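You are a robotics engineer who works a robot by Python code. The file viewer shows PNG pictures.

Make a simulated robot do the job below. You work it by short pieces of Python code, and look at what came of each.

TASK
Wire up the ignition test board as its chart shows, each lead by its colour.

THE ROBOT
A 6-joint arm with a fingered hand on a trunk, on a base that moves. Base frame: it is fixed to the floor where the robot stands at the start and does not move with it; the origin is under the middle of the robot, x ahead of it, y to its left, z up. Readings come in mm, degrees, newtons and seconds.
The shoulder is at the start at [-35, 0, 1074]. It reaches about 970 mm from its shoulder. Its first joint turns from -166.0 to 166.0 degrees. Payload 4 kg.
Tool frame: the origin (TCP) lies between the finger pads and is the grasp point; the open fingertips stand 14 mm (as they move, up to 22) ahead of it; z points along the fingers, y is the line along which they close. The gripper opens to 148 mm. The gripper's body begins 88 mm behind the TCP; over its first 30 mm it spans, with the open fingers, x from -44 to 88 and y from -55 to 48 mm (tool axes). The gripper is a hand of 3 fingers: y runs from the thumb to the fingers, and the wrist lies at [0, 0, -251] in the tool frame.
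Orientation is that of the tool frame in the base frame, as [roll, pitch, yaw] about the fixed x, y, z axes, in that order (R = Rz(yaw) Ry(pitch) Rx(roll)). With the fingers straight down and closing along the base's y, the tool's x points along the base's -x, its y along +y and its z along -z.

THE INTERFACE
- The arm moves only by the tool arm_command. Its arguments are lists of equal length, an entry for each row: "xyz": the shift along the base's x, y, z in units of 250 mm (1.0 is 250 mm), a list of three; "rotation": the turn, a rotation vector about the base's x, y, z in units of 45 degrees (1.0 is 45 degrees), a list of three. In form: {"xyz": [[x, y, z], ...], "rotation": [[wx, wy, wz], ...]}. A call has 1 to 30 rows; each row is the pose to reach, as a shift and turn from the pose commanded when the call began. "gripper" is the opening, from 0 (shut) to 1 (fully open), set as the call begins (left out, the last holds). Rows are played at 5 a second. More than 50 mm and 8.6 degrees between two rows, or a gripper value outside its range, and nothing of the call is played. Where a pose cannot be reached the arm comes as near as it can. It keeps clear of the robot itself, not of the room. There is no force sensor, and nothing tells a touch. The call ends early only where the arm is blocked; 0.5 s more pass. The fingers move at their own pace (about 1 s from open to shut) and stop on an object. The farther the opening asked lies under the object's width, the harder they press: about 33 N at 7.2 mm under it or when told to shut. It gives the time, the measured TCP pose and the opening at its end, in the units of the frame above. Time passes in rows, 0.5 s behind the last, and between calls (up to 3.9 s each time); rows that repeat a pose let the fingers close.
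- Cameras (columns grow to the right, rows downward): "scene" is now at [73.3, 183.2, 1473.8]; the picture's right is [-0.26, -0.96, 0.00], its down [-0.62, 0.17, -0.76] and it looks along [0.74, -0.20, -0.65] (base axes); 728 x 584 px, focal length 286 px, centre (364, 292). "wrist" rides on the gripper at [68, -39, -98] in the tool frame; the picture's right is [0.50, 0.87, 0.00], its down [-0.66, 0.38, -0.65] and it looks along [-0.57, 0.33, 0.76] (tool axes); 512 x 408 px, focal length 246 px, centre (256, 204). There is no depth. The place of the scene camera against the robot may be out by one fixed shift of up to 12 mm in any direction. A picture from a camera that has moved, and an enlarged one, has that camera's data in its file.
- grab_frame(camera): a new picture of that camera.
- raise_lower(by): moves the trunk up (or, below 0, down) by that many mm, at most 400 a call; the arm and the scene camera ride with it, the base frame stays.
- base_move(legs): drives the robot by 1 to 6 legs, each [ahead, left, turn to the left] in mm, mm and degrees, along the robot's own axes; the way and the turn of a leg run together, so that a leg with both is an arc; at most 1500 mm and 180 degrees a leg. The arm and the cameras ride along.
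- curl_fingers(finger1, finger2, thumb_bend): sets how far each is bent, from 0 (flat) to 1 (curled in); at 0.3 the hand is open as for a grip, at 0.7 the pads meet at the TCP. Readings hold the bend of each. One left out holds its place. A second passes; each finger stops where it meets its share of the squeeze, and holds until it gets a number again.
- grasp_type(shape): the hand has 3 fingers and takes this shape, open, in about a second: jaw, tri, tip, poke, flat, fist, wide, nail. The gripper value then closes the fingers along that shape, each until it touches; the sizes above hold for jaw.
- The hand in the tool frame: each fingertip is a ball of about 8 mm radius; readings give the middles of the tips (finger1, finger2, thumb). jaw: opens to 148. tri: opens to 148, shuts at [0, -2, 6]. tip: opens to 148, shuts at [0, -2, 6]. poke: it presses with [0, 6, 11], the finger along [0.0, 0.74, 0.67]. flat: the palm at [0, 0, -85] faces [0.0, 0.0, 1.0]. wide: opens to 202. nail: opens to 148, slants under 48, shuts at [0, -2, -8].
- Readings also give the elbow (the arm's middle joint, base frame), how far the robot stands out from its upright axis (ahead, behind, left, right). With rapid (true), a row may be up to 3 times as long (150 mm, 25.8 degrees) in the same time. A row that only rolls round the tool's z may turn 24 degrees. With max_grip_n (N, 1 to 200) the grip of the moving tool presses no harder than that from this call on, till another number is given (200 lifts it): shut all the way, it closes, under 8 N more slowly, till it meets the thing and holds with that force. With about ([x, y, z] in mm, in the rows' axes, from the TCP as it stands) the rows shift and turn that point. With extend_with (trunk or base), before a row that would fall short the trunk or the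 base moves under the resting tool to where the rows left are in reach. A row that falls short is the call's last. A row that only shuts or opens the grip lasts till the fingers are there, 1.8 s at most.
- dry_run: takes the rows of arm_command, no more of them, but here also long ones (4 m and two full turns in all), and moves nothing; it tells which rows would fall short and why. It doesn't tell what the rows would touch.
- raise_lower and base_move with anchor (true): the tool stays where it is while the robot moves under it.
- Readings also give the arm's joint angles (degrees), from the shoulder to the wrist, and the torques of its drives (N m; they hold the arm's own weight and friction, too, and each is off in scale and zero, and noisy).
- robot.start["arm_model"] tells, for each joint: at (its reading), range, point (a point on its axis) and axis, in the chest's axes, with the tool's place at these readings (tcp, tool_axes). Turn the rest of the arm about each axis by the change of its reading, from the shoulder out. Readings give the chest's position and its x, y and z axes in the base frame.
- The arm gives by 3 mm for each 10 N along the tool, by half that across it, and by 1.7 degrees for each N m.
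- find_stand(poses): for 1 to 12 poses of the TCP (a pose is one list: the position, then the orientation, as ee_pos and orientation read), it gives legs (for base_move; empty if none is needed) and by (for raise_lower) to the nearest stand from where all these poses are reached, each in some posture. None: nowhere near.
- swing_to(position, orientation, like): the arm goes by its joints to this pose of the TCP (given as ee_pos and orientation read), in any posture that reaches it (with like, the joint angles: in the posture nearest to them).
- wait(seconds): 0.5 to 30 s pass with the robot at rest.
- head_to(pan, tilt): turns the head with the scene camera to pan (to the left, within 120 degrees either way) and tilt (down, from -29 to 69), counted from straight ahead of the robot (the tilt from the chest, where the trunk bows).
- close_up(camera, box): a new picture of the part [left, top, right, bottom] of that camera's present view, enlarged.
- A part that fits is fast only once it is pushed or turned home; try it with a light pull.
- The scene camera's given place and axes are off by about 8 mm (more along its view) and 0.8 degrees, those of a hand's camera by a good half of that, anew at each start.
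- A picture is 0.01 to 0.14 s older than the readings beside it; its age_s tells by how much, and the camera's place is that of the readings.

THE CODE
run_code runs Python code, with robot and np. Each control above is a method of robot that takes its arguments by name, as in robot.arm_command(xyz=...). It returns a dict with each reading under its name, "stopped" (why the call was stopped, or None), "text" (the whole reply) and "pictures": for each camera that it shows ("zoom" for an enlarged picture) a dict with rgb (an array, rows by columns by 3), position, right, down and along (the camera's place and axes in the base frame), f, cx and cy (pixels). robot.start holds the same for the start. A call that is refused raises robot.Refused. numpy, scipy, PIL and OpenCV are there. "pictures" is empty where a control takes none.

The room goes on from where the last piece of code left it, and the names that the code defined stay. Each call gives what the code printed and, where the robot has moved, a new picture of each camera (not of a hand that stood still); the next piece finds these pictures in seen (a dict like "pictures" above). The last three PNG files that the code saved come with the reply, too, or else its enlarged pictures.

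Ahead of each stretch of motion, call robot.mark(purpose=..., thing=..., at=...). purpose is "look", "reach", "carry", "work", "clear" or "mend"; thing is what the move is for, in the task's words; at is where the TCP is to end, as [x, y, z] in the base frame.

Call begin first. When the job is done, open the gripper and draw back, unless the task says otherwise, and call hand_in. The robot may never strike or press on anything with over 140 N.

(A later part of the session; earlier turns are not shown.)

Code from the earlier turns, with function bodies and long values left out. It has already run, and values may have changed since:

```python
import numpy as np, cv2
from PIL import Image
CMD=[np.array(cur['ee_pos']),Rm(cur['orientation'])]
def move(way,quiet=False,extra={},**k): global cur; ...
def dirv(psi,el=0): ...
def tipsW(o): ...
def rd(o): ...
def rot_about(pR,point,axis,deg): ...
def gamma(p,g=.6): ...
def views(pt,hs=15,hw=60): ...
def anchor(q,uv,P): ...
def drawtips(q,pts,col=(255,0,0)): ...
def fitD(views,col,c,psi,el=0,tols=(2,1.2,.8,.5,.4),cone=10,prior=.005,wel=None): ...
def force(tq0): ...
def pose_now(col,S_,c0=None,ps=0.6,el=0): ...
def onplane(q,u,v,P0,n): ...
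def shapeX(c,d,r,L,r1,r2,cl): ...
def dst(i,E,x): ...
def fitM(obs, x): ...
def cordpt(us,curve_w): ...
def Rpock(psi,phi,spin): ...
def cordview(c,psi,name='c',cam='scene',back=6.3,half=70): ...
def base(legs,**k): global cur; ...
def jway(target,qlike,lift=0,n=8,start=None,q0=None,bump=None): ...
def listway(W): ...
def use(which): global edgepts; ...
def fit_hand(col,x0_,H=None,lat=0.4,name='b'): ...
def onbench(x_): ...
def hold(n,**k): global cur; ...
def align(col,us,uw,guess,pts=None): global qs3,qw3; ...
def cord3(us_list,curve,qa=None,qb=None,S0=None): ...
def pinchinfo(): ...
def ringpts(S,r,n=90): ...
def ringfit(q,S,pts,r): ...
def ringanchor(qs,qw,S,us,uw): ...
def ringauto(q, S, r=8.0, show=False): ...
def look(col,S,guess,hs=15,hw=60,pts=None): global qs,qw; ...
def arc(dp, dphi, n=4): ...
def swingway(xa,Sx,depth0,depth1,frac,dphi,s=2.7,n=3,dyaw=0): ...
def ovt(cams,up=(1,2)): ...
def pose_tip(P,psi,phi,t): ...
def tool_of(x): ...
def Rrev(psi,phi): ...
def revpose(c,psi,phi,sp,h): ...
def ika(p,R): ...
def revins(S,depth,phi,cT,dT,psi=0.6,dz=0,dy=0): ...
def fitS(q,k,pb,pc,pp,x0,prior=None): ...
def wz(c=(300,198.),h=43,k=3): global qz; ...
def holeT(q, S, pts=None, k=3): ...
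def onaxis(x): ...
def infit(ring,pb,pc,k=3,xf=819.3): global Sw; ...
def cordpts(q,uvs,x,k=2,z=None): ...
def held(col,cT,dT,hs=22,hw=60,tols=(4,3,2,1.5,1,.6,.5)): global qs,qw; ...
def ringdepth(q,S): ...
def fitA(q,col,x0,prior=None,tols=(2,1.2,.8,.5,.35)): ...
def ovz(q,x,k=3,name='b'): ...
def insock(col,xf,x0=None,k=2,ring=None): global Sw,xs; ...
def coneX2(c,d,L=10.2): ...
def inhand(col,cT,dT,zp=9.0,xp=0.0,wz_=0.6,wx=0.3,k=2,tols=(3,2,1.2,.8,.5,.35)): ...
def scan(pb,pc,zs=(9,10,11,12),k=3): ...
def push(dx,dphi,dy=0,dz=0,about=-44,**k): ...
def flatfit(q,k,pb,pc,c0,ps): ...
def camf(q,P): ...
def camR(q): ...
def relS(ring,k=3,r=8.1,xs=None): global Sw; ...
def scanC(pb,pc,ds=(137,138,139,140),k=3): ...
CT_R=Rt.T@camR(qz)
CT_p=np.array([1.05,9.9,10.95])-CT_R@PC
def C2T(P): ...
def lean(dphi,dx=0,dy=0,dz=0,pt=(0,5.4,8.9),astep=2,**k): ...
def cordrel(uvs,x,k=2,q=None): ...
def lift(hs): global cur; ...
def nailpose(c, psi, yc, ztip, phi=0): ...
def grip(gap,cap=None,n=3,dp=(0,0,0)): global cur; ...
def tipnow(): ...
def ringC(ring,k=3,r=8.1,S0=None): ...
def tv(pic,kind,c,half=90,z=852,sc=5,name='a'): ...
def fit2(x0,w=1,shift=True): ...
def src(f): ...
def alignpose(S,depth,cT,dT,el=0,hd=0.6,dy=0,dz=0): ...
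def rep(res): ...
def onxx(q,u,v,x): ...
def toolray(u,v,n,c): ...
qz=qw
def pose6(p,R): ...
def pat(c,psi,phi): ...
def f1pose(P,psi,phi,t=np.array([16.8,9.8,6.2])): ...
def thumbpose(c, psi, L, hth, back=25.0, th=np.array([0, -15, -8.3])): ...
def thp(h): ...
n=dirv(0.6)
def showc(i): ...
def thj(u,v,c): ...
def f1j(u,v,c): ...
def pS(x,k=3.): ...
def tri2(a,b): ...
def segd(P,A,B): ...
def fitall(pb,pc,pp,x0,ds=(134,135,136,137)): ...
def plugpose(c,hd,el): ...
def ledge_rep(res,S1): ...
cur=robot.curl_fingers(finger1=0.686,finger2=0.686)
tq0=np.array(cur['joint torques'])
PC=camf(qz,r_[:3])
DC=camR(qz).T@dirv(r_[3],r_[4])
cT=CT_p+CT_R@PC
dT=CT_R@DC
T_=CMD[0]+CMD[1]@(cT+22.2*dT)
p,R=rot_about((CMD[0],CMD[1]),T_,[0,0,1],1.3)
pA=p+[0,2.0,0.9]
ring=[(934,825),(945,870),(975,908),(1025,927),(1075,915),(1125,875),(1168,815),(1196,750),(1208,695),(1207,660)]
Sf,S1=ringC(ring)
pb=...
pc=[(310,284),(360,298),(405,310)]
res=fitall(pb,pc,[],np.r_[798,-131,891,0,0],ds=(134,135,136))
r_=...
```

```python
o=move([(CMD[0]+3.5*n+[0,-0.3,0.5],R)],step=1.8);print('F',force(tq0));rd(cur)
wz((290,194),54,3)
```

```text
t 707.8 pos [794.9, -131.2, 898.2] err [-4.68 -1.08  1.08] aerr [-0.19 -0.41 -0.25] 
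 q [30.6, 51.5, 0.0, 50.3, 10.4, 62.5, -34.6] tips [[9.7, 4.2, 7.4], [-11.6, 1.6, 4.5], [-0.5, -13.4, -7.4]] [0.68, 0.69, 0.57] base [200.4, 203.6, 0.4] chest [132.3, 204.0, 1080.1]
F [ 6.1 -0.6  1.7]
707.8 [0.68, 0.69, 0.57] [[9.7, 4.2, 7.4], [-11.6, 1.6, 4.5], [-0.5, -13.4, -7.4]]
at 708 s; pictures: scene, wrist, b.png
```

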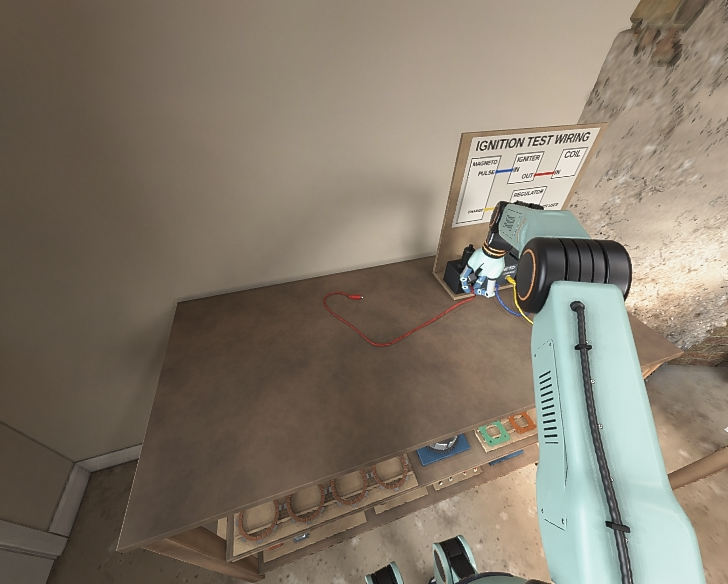

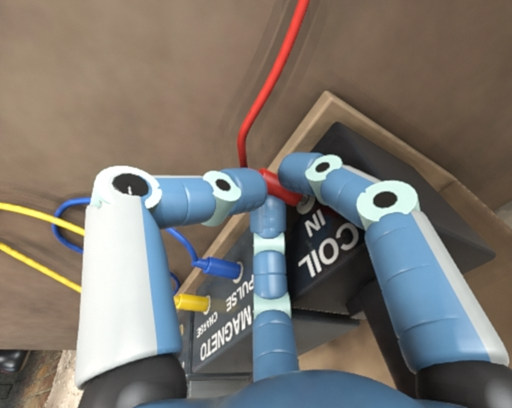

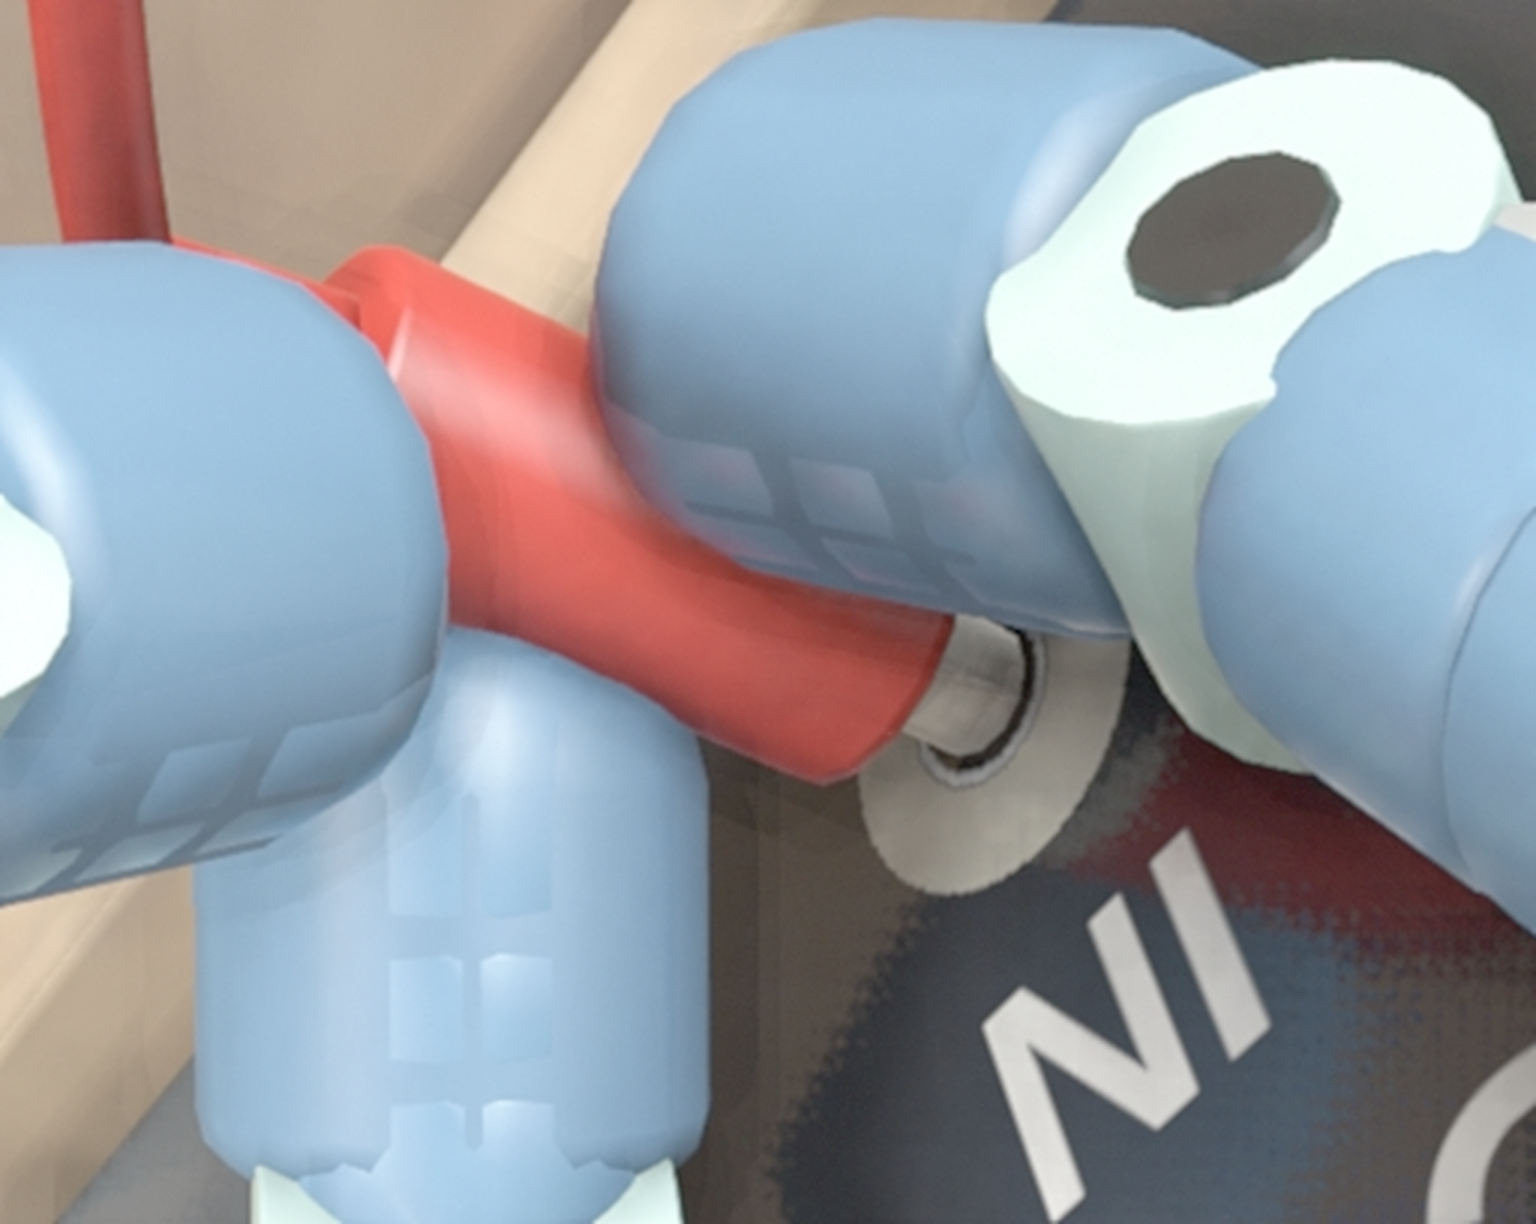

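```python
ring=[(860,785),(868,830),(895,872),(945,894),(995,885),(1045,845),(1090,783),(1118,718),(1129,660)]
Sf,S1=ringC(ring)
pb=[(323,281),(352,256),(385,245),(418,253),(500,292),(580,331),(953,625),(938,665),(915,710),(890,742),(858,770),(822,784),(785,773),(705,737)]
pc=[(180,239),(240,253),(300,274)]
res=fitall(pb,pc,[],np.r_[798,-131,891,0,0],ds=(133,134,135,136))
for r_ in res: print(r_[:3]+22.2*dirv(r_[3],r_[4])-Sf,r_[:3]-Sf)
print('S tool',C2T(Sf),C2T(S1))
qs,_=views(np.array([797,-130,890.]),hs=16);Image.fromarray(gamma(qs)).resize((1092,876),Image.LANCZOS).save('a.png')
wz((290,194),54,3)
```

```text
ring free [ 816.64 -130.95  891.57] 0.34 cam [ 28.7   -2.08 142.69] | on old depth [ 817.16 -131.34  890.97] cam [ 28.86  -2.1  143.57]
None 0 [ 796.8 -130.4  890.6    0.2    4.5] 0.078 depth 134.2 tool [1.6 2.8 8. ] yaw -0.5 pitch 4.3 z@y6 8.3 tip [ 819.  -130.3  892.4]
None 0 [ 796.8 -130.4  890.6    0.2    4.5] 0.078 depth 134.2 tool [1.6 2.8 8. ] yaw -0.5 pitch 4.3 z@y6 8.3 tip [ 819.  -130.3  892.4]
133 0 [ 796.3 -129.8  891.5   -1.1    2. ] 0.079 depth 133.0 tool [2.1 2.4 7.1] yaw -1.9 pitch 6.7 z@y6 7.5 tip [ 818.5 -130.3  892.3]
134 0 [ 796.8 -130.3  890.8   -0.     4.1] 0.076 depth 134.0 tool [1.6 2.8 7.9] yaw -0.8 pitch 4.7 z@y6 8.1 tip [ 818.9 -130.3  892.4]
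135 0 [ 797.2 -130.7  890.     1.6    6.8] 0.078 depth 135.0 tool [1.2 3.1 8.7] yaw 0.8 pitch 1.9 z@y6 8.8 tip [ 819.3 -130.1  892.7]
136 0 [ 797.7 -131.2  889.3    3.6   10.1] 0.083 depth 136.0 tool [0.7 3.5 9.5] yaw 2.8 pitch -1.3 z@y6 9.5 tip [ 819.5 -129.8  893.1]
[2.35 0.67 0.81] [-19.79   0.59  -0.93]
[2.35 0.67 0.81] [-19.79   0.59  -0.93]
[1.82 0.68 0.75] [-20.36   1.12  -0.04]
[2.27 0.67 0.78] [-19.87   0.67  -0.79]
[2.64 0.84 1.09] [-19.39   0.22  -1.55]
[2.89 1.16 1.57] [-18.92  -0.21  -2.31]
S tool [ 0.7  22.52 10.12] [ 0.3  22.94 10.79]
at 708 s; pictures: a.png, b.png
```

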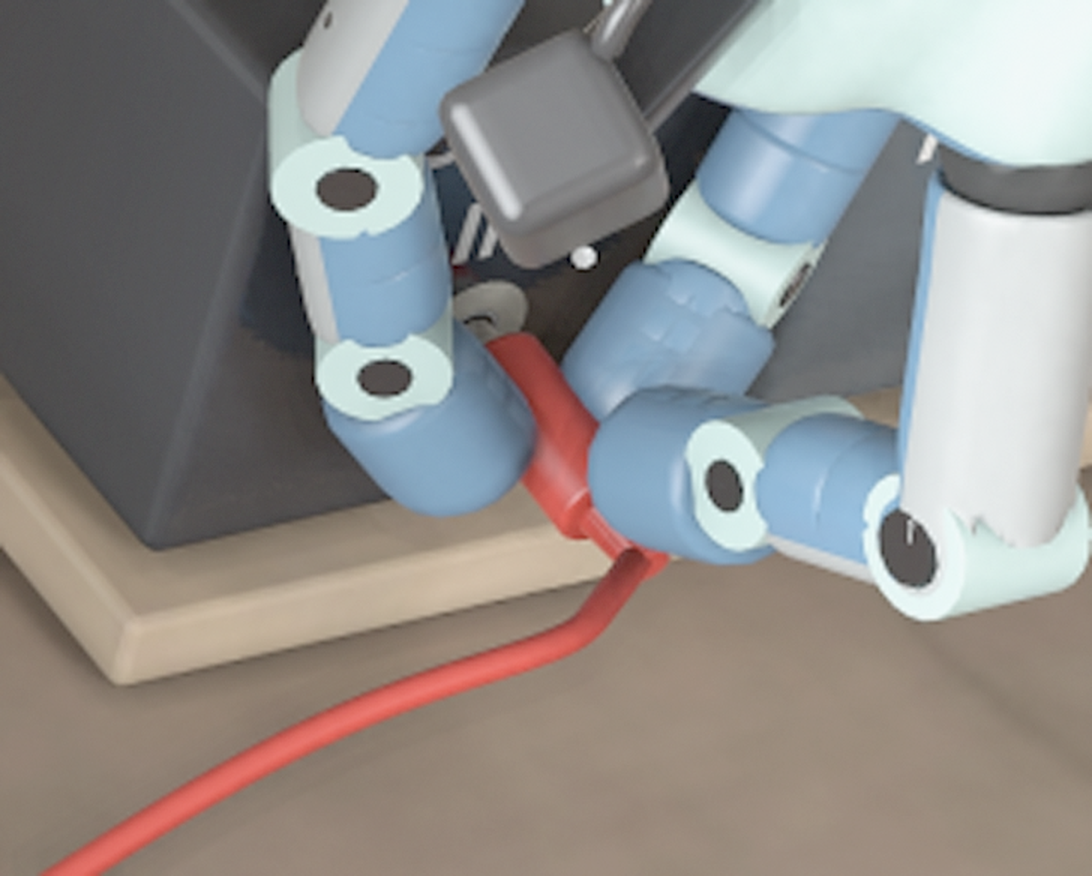

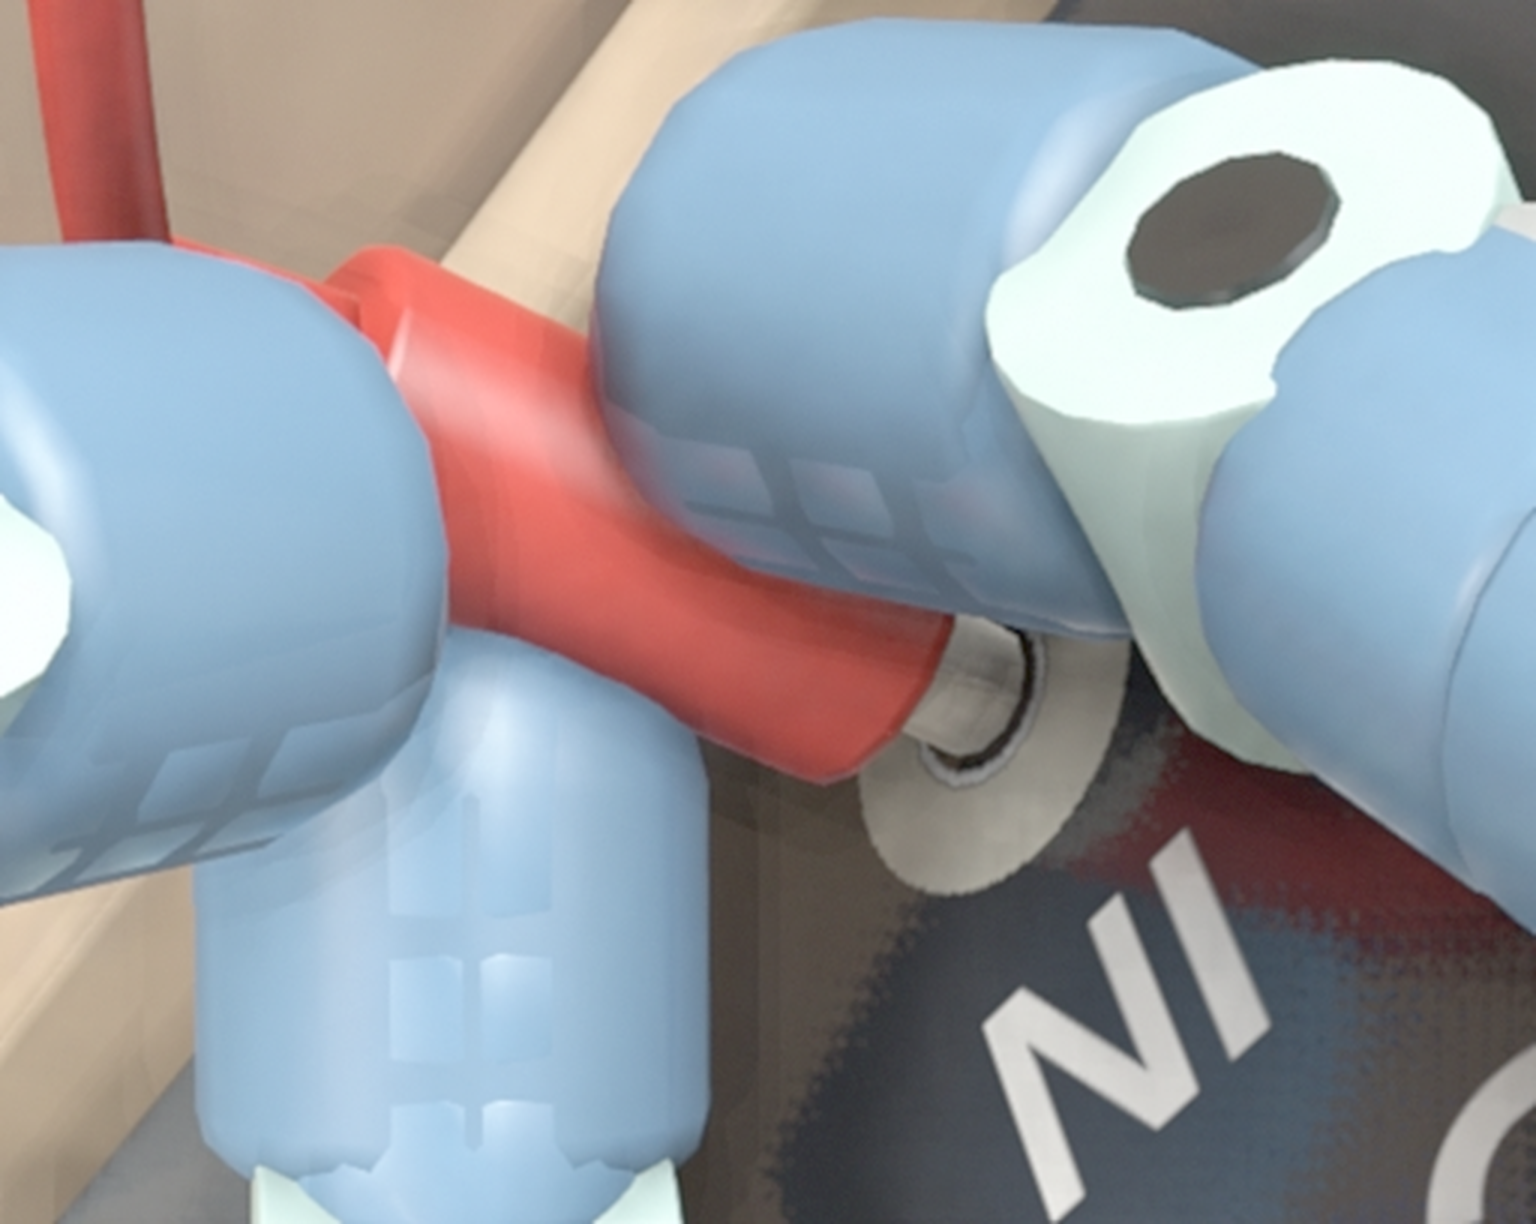

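```python
o=move([(CMD[0]-4.5*n+[0,0,0.2],R)],step=1.8);print('F',force(tq0));rd(cur)
wz((290,194),54,3)
```

```text
t 708.9 pos [791.1, -131.2, 897.7] err [-3.98 -1.04  0.38] aerr [-0.1  -0.11 -0.25] 
 q [30.7, 51.1, 0.0, 51.1, 10.3, 62.4, -34.9] tips [[9.6, 5.7, 6.9], [-13.3, 5.5, 5.3], [-0.5, -13.4, -7.4]] [0.67, 0.67, 0.57] base [200.5, 203.5, 0.4] chest [133.9, 203.1, 1079.8]
F [ 2.5 -0.1  0.6]
708.9 [0.67, 0.67, 0.57] [[9.6, 5.7, 6.9], [-13.3, 5.5, 5.3], [-0.5, -13.4, -7.4]]
at 709 s; pictures: scene, wrist, b.png
```

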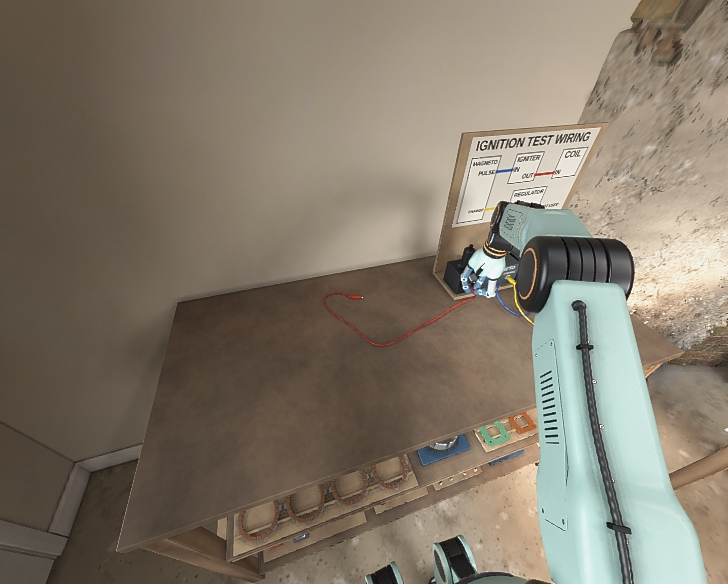

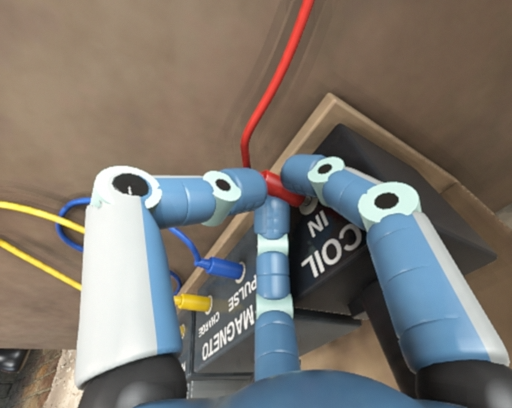

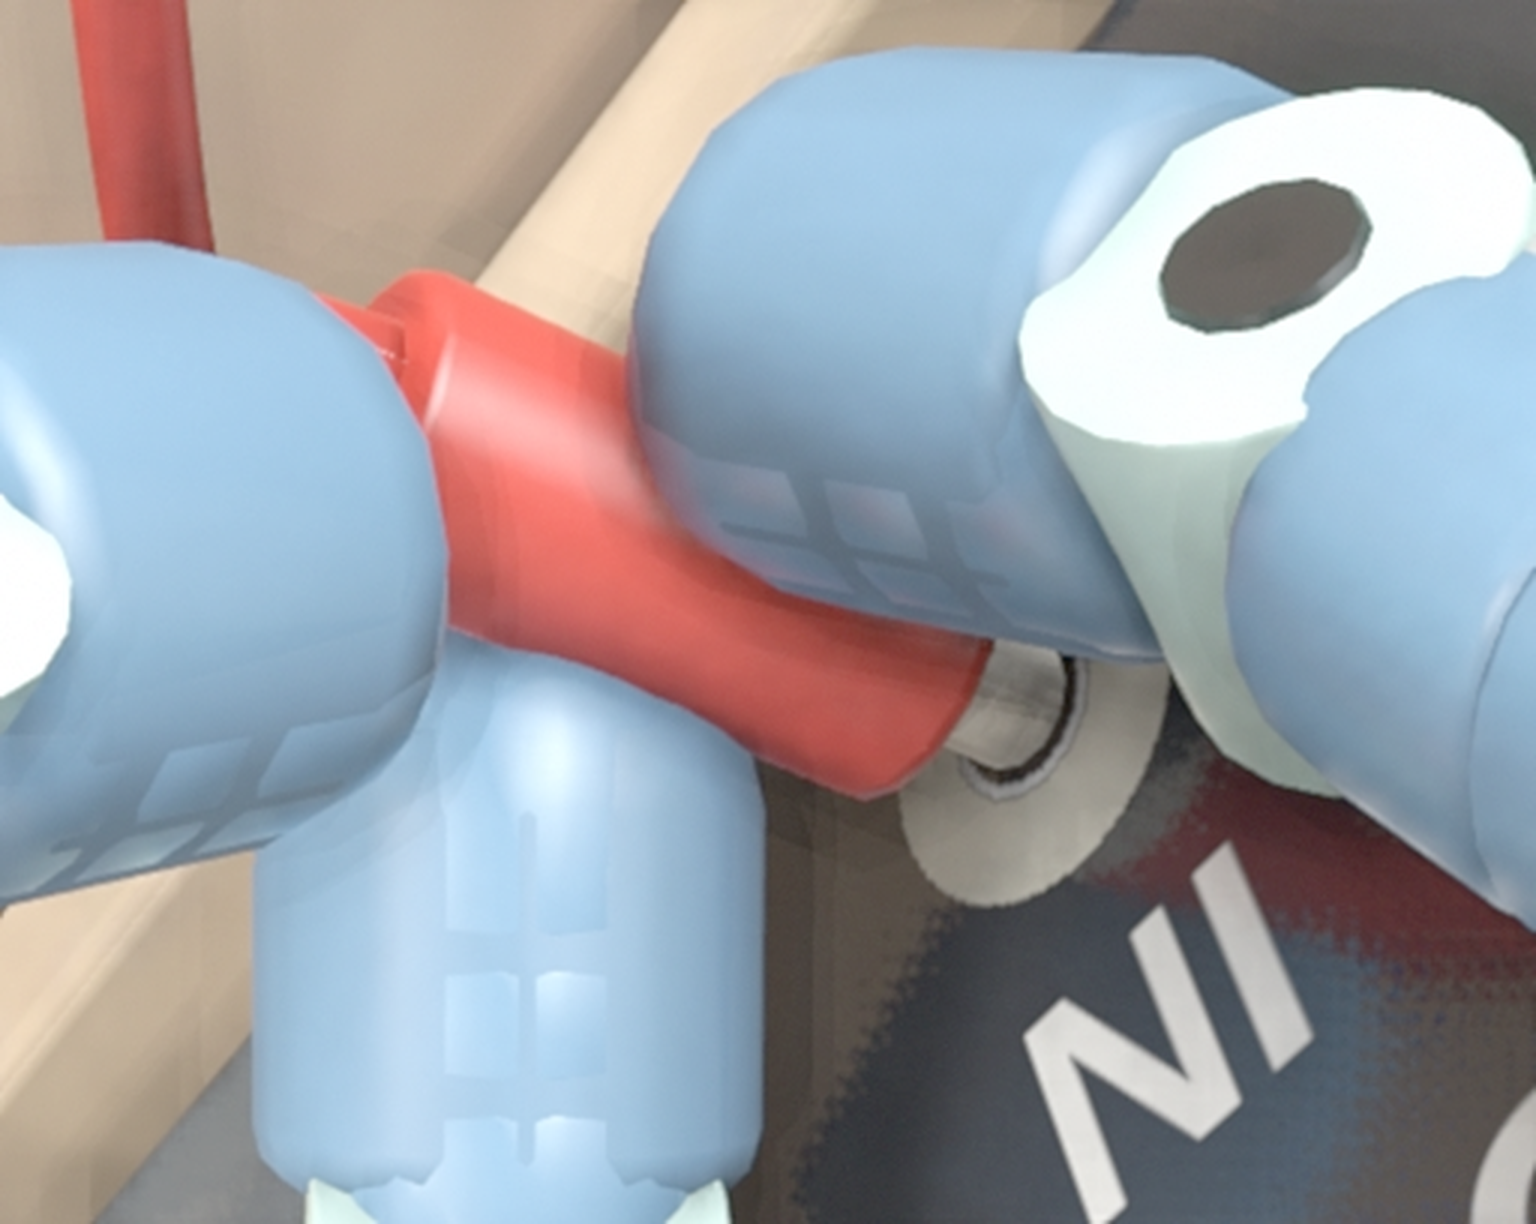

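```python
o=move([(CMD[0]-2.6*n+[0,0,0.1],R)],step=1.4,quiet=True);print('F',force(tq0));rd(cur)
cur=robot.curl_fingers(finger1=0.652,finger2=0.652);rd(cur);print('F',force(tq0),cur['ee_pos'])
wz((290,194),54,3)
```

```text
F [-0.1 -1.1 -0.8]
709.5 [0.66, 0.67, 0.57] [[11.0, 8.0, 8.4], [-11.2, 9.6, 6.4], [-0.5, -13.4, -7.4]]
710.6 [0.65, 0.65, 0.57] [[14.0, 9.3, 6.7], [-14.7, 8.8, 5.2], [-0.5, -13.4, -7.4]]
F [ 0.1 -0.2  0.3] [788.3, -132.3, 897.2]
at 711 s; pictures: scene, wrist, b.png
```

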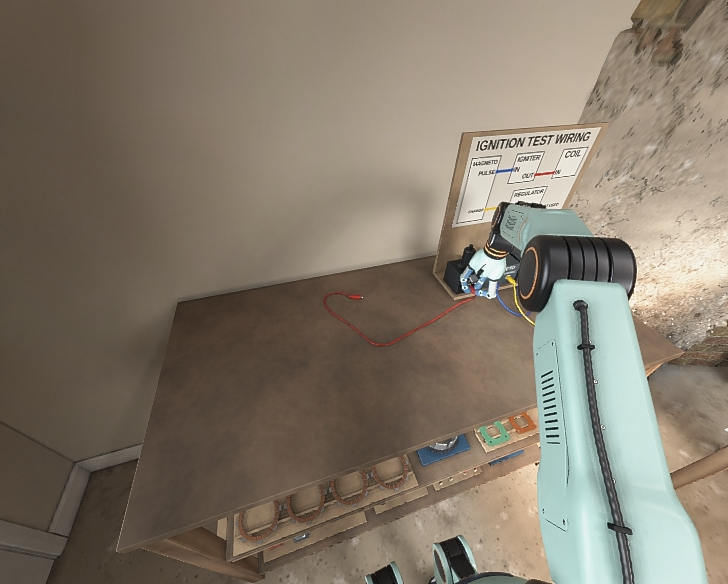

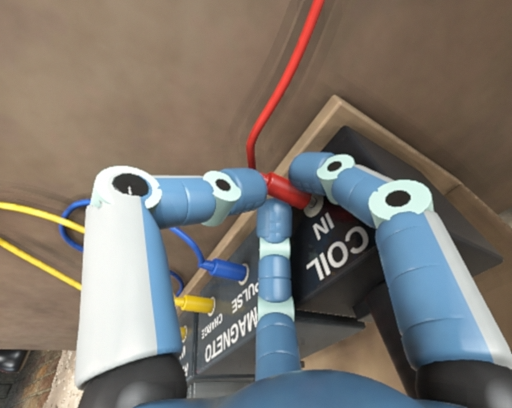

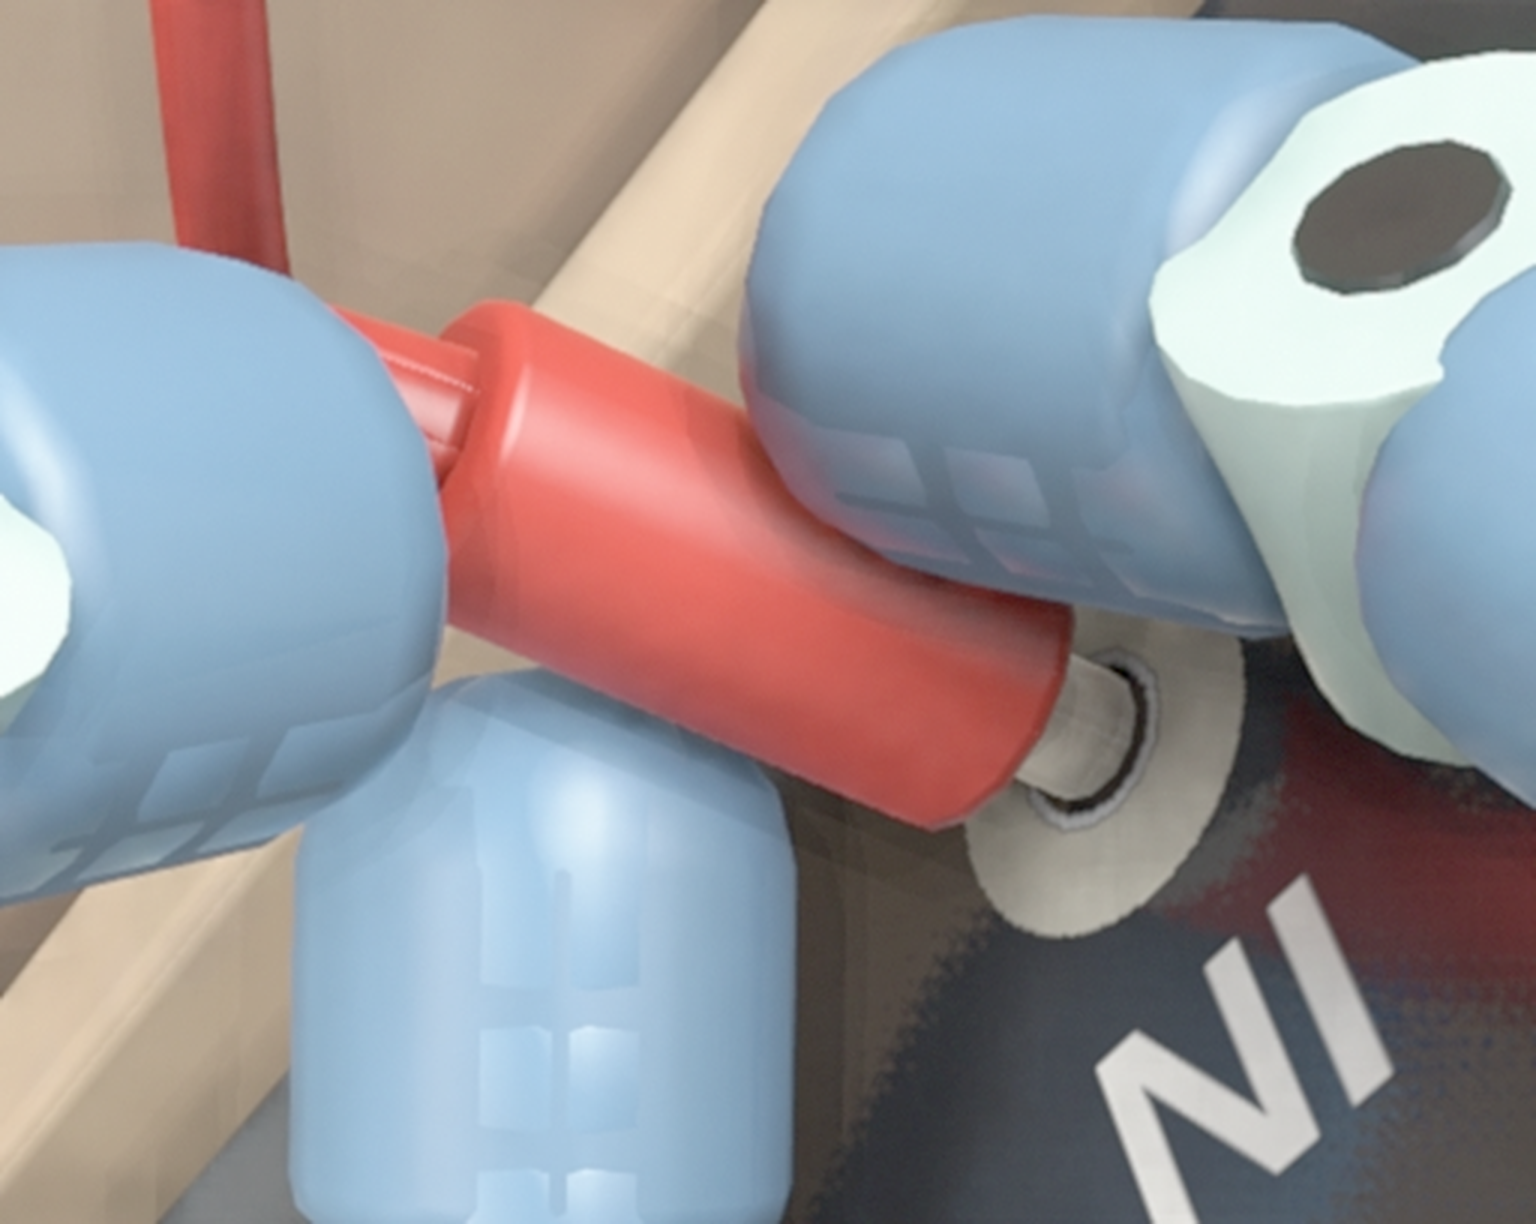

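```python
robot.mark(purpose='reach',thing='tail of the red plug in COIL IN',at=[float(a) for a in CMD[0]+[-11,0,0]])
o=move([(CMD[0]-11*n+[0,0,0.3],R)],step=4,quiet=True);print('F',force(tq0))
cur=robot.curl_fingers(thumb_bend=0.63);rd(cur);print('F',force(tq0),cur['ee_pos'])
wz((296,194),60,3)
```

```text
F [-0.3 -0.3  0.6]
712.6 [0.65, 0.65, 0.62] [[14.8, 9.8, 5.7], [-15.9, 9.2, 6.0], [0.0, -21.4, 5.5]]
F [ 0.2  0.2 -0.1] [776.5, -132.7, 897.0]
at 713 s; pictures: scene, wrist, b.png
```

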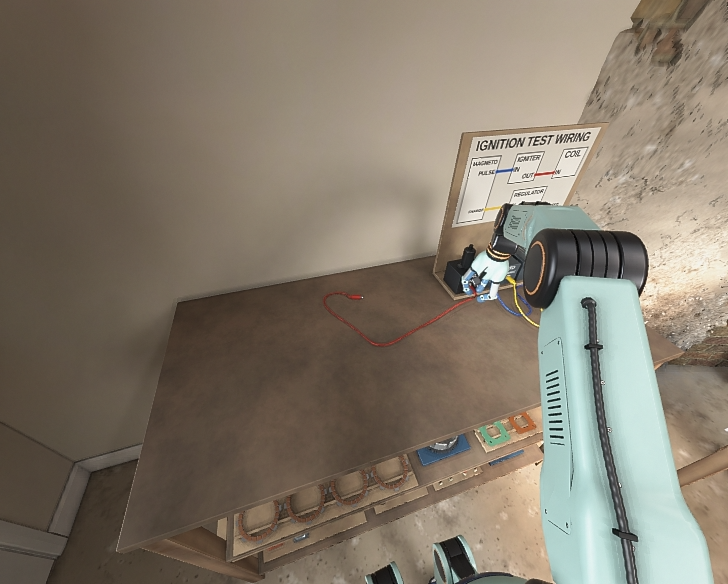

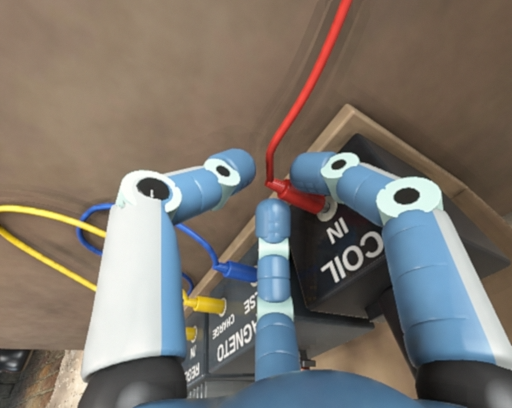

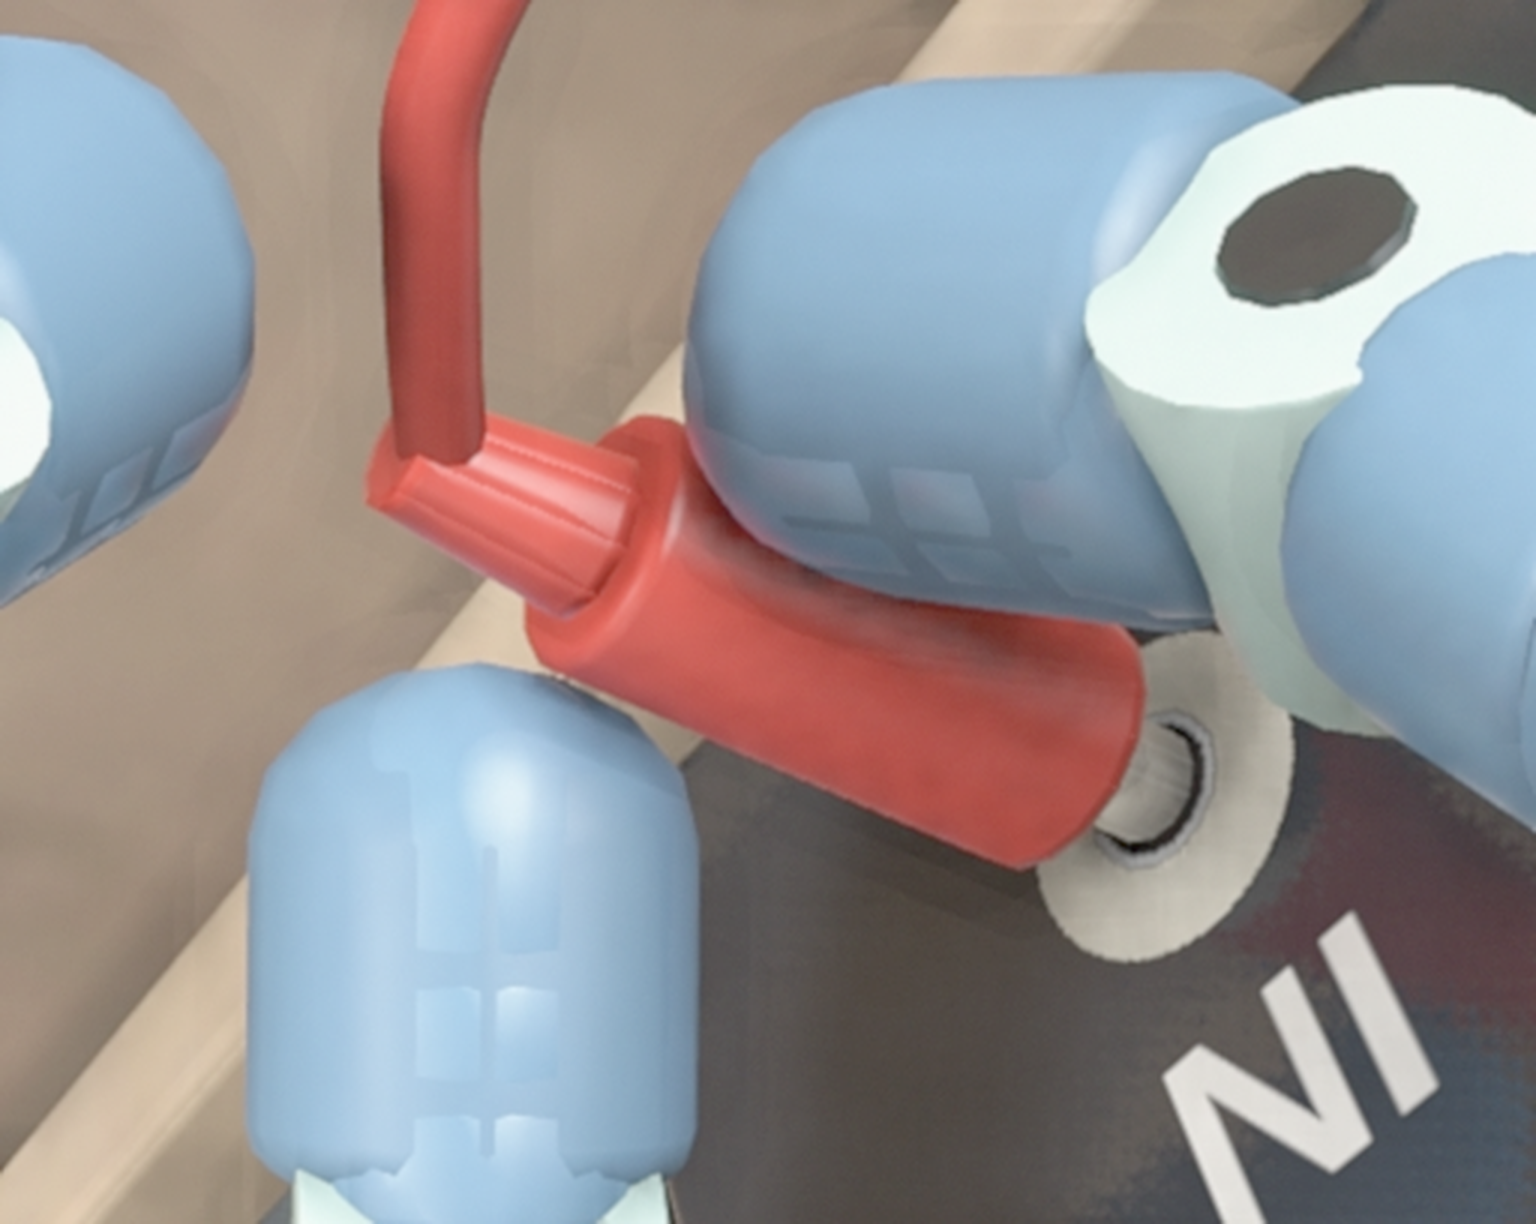

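```python
ring=[(1039,880),(1052,920),(1082,950),(1130,962),(1180,950),(1225,912),(1262,860),(1287,795),(1294,735),(1190,632),(1150,641)]
Sf,S1=ringC(ring)
pb=[(598,443),(622,423),(648,414),(680,422),(1130,635),(1143,670),(1141,715),(1128,762),(1103,810),(1075,842),(1045,862),(1017,869),(985,856),(900,819),(800,776),(700,733),(600,690),(545,665),(527,635),(527,605)]
pc=[(495,414),(540,428),(590,443),(385,430),(368,465),(366,500),(400,521),(460,557),(510,587)]
res=fitall(pb,pc,[],np.r_[798,-131,891,0,3],ds=(139,140,141))
for r_ in res: d=dirv(r_[3],r_[4]);print(r_[:3]+22.2*d-Sf,'cone end tool',C2T(r_[:3]-23.2*d))
print('S tool',C2T(Sf),C2T(S1))
```

```text
ring free [ 816.73 -129.99  893.5 ] 0.46 cam [ 42.23   2.56 147.76] | on old depth [ 818.44 -131.02  891.97] cam [ 42.95   2.65 150.17]
None 0 [ 799.5 -131.5  889.7    3.4    9. ] 0.102 depth 143.6 tool [ 0.5 20.  12.2] yaw 2.4 pitch -0.4 z@y6 12.3 tip [ 821.3 -130.2  893.1]
None 0 [ 799.5 -131.5  889.7    3.4    9. ] 0.102 depth 143.6 tool [ 0.5 20.  12.2] yaw 2.4 pitch -0.4 z@y6 12.3 tip [ 821.3 -130.2  893.1]
139 0 [ 796.9 -129.5  892.8   -0.3    2.5] 0.152 depth 139.1 tool [ 2.6 17.9  8.7] yaw -1.3 pitch 6.2 z@y6 7.4 tip [ 819.1 -129.6  893.7]
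140 0 [ 797.4 -129.9  892.1    0.4    3.7] 0.135 depth 140.1 tool [ 2.1 18.4  9.5] yaw -0.6 pitch 4.9 z@y6 8.4 tip [ 819.6 -129.8  893.5]
141 0 [ 798.  -130.3  891.4    1.1    5. ] 0.12 depth 141.0 tool [ 1.7 18.8 10.3] yaw 0.1 pitch 3.6 z@y6 9.5 tip [ 820.1 -129.9  893.4]
[ 4.62 -0.18 -0.37] cone end tool [-0.46 -3.21 12.35]
[ 4.62 -0.18 -0.37] cone end tool [-0.46 -3.21 12.35]
[2.33 0.41 0.25] cone end tool [ 3.11 -5.13  6.25]
[2.87 0.23 0.03] cone end tool [ 2.38 -4.73  7.5 ]
[ 3.4   0.08 -0.14] cone end tool [ 1.62 -4.32  8.8 ]
S tool [ 1.7  37.64 11.01] [ 0.64 39.09 12.78]
at 713 s; pictures: none, as the robot has not moved
```

```python
qs,_=views(np.array([795,-130,890.]),hs=16);Image.fromarray(gamma(qs)).resize((1456,1168),Image.LANCZOS).save('a.png')
```

```text
at 713 s; pictures: a.png
```

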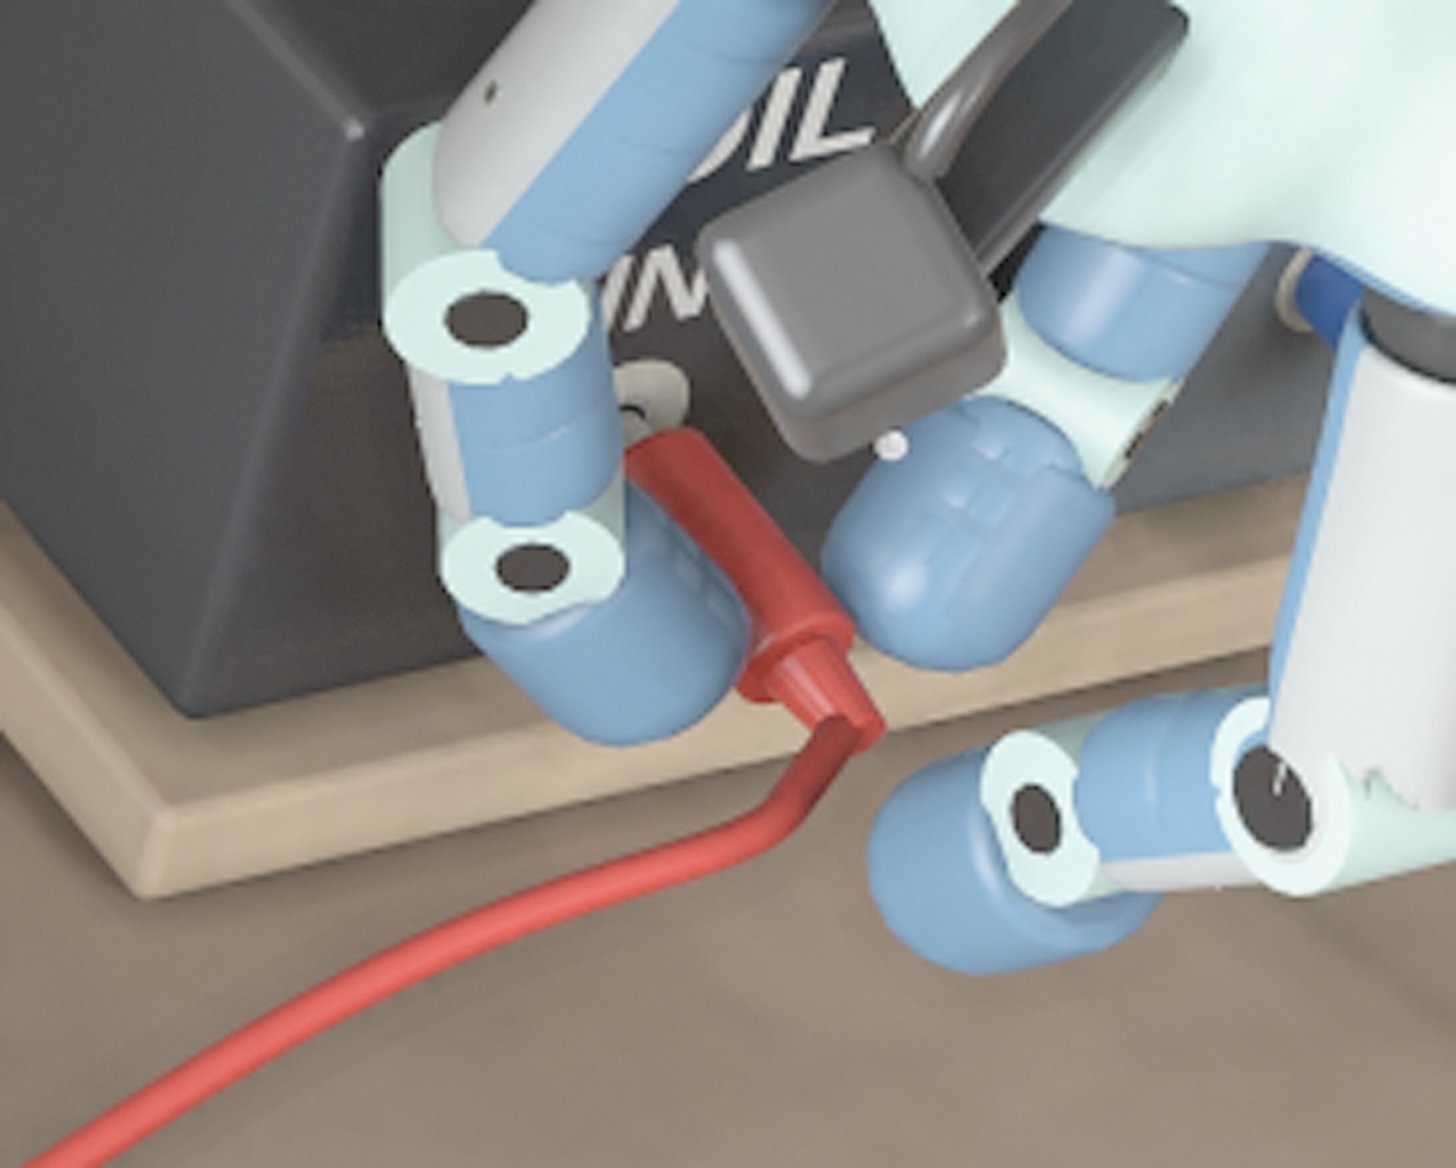

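```python
import inspect, linecache
qs,_=views(np.array([790,-130,890.]),hs=18);Image.fromarray(gamma(qs)).resize((1456,1168),Image.LANCZOS).save('a.png')
wz((280,190),76,3)
print(qs['position'],qz['position'])
print(tipsW(cur))
```

```text
[ 266.06  383.73 1461.4 ] [714.29 -68.25 990.03]
[[ 786.78 -117.73  892.79]
 [ 786.76 -148.43  892.45]
 [ 756.15 -133.07  888.4 ]]
at 713 s; pictures: a.png, b.png
```

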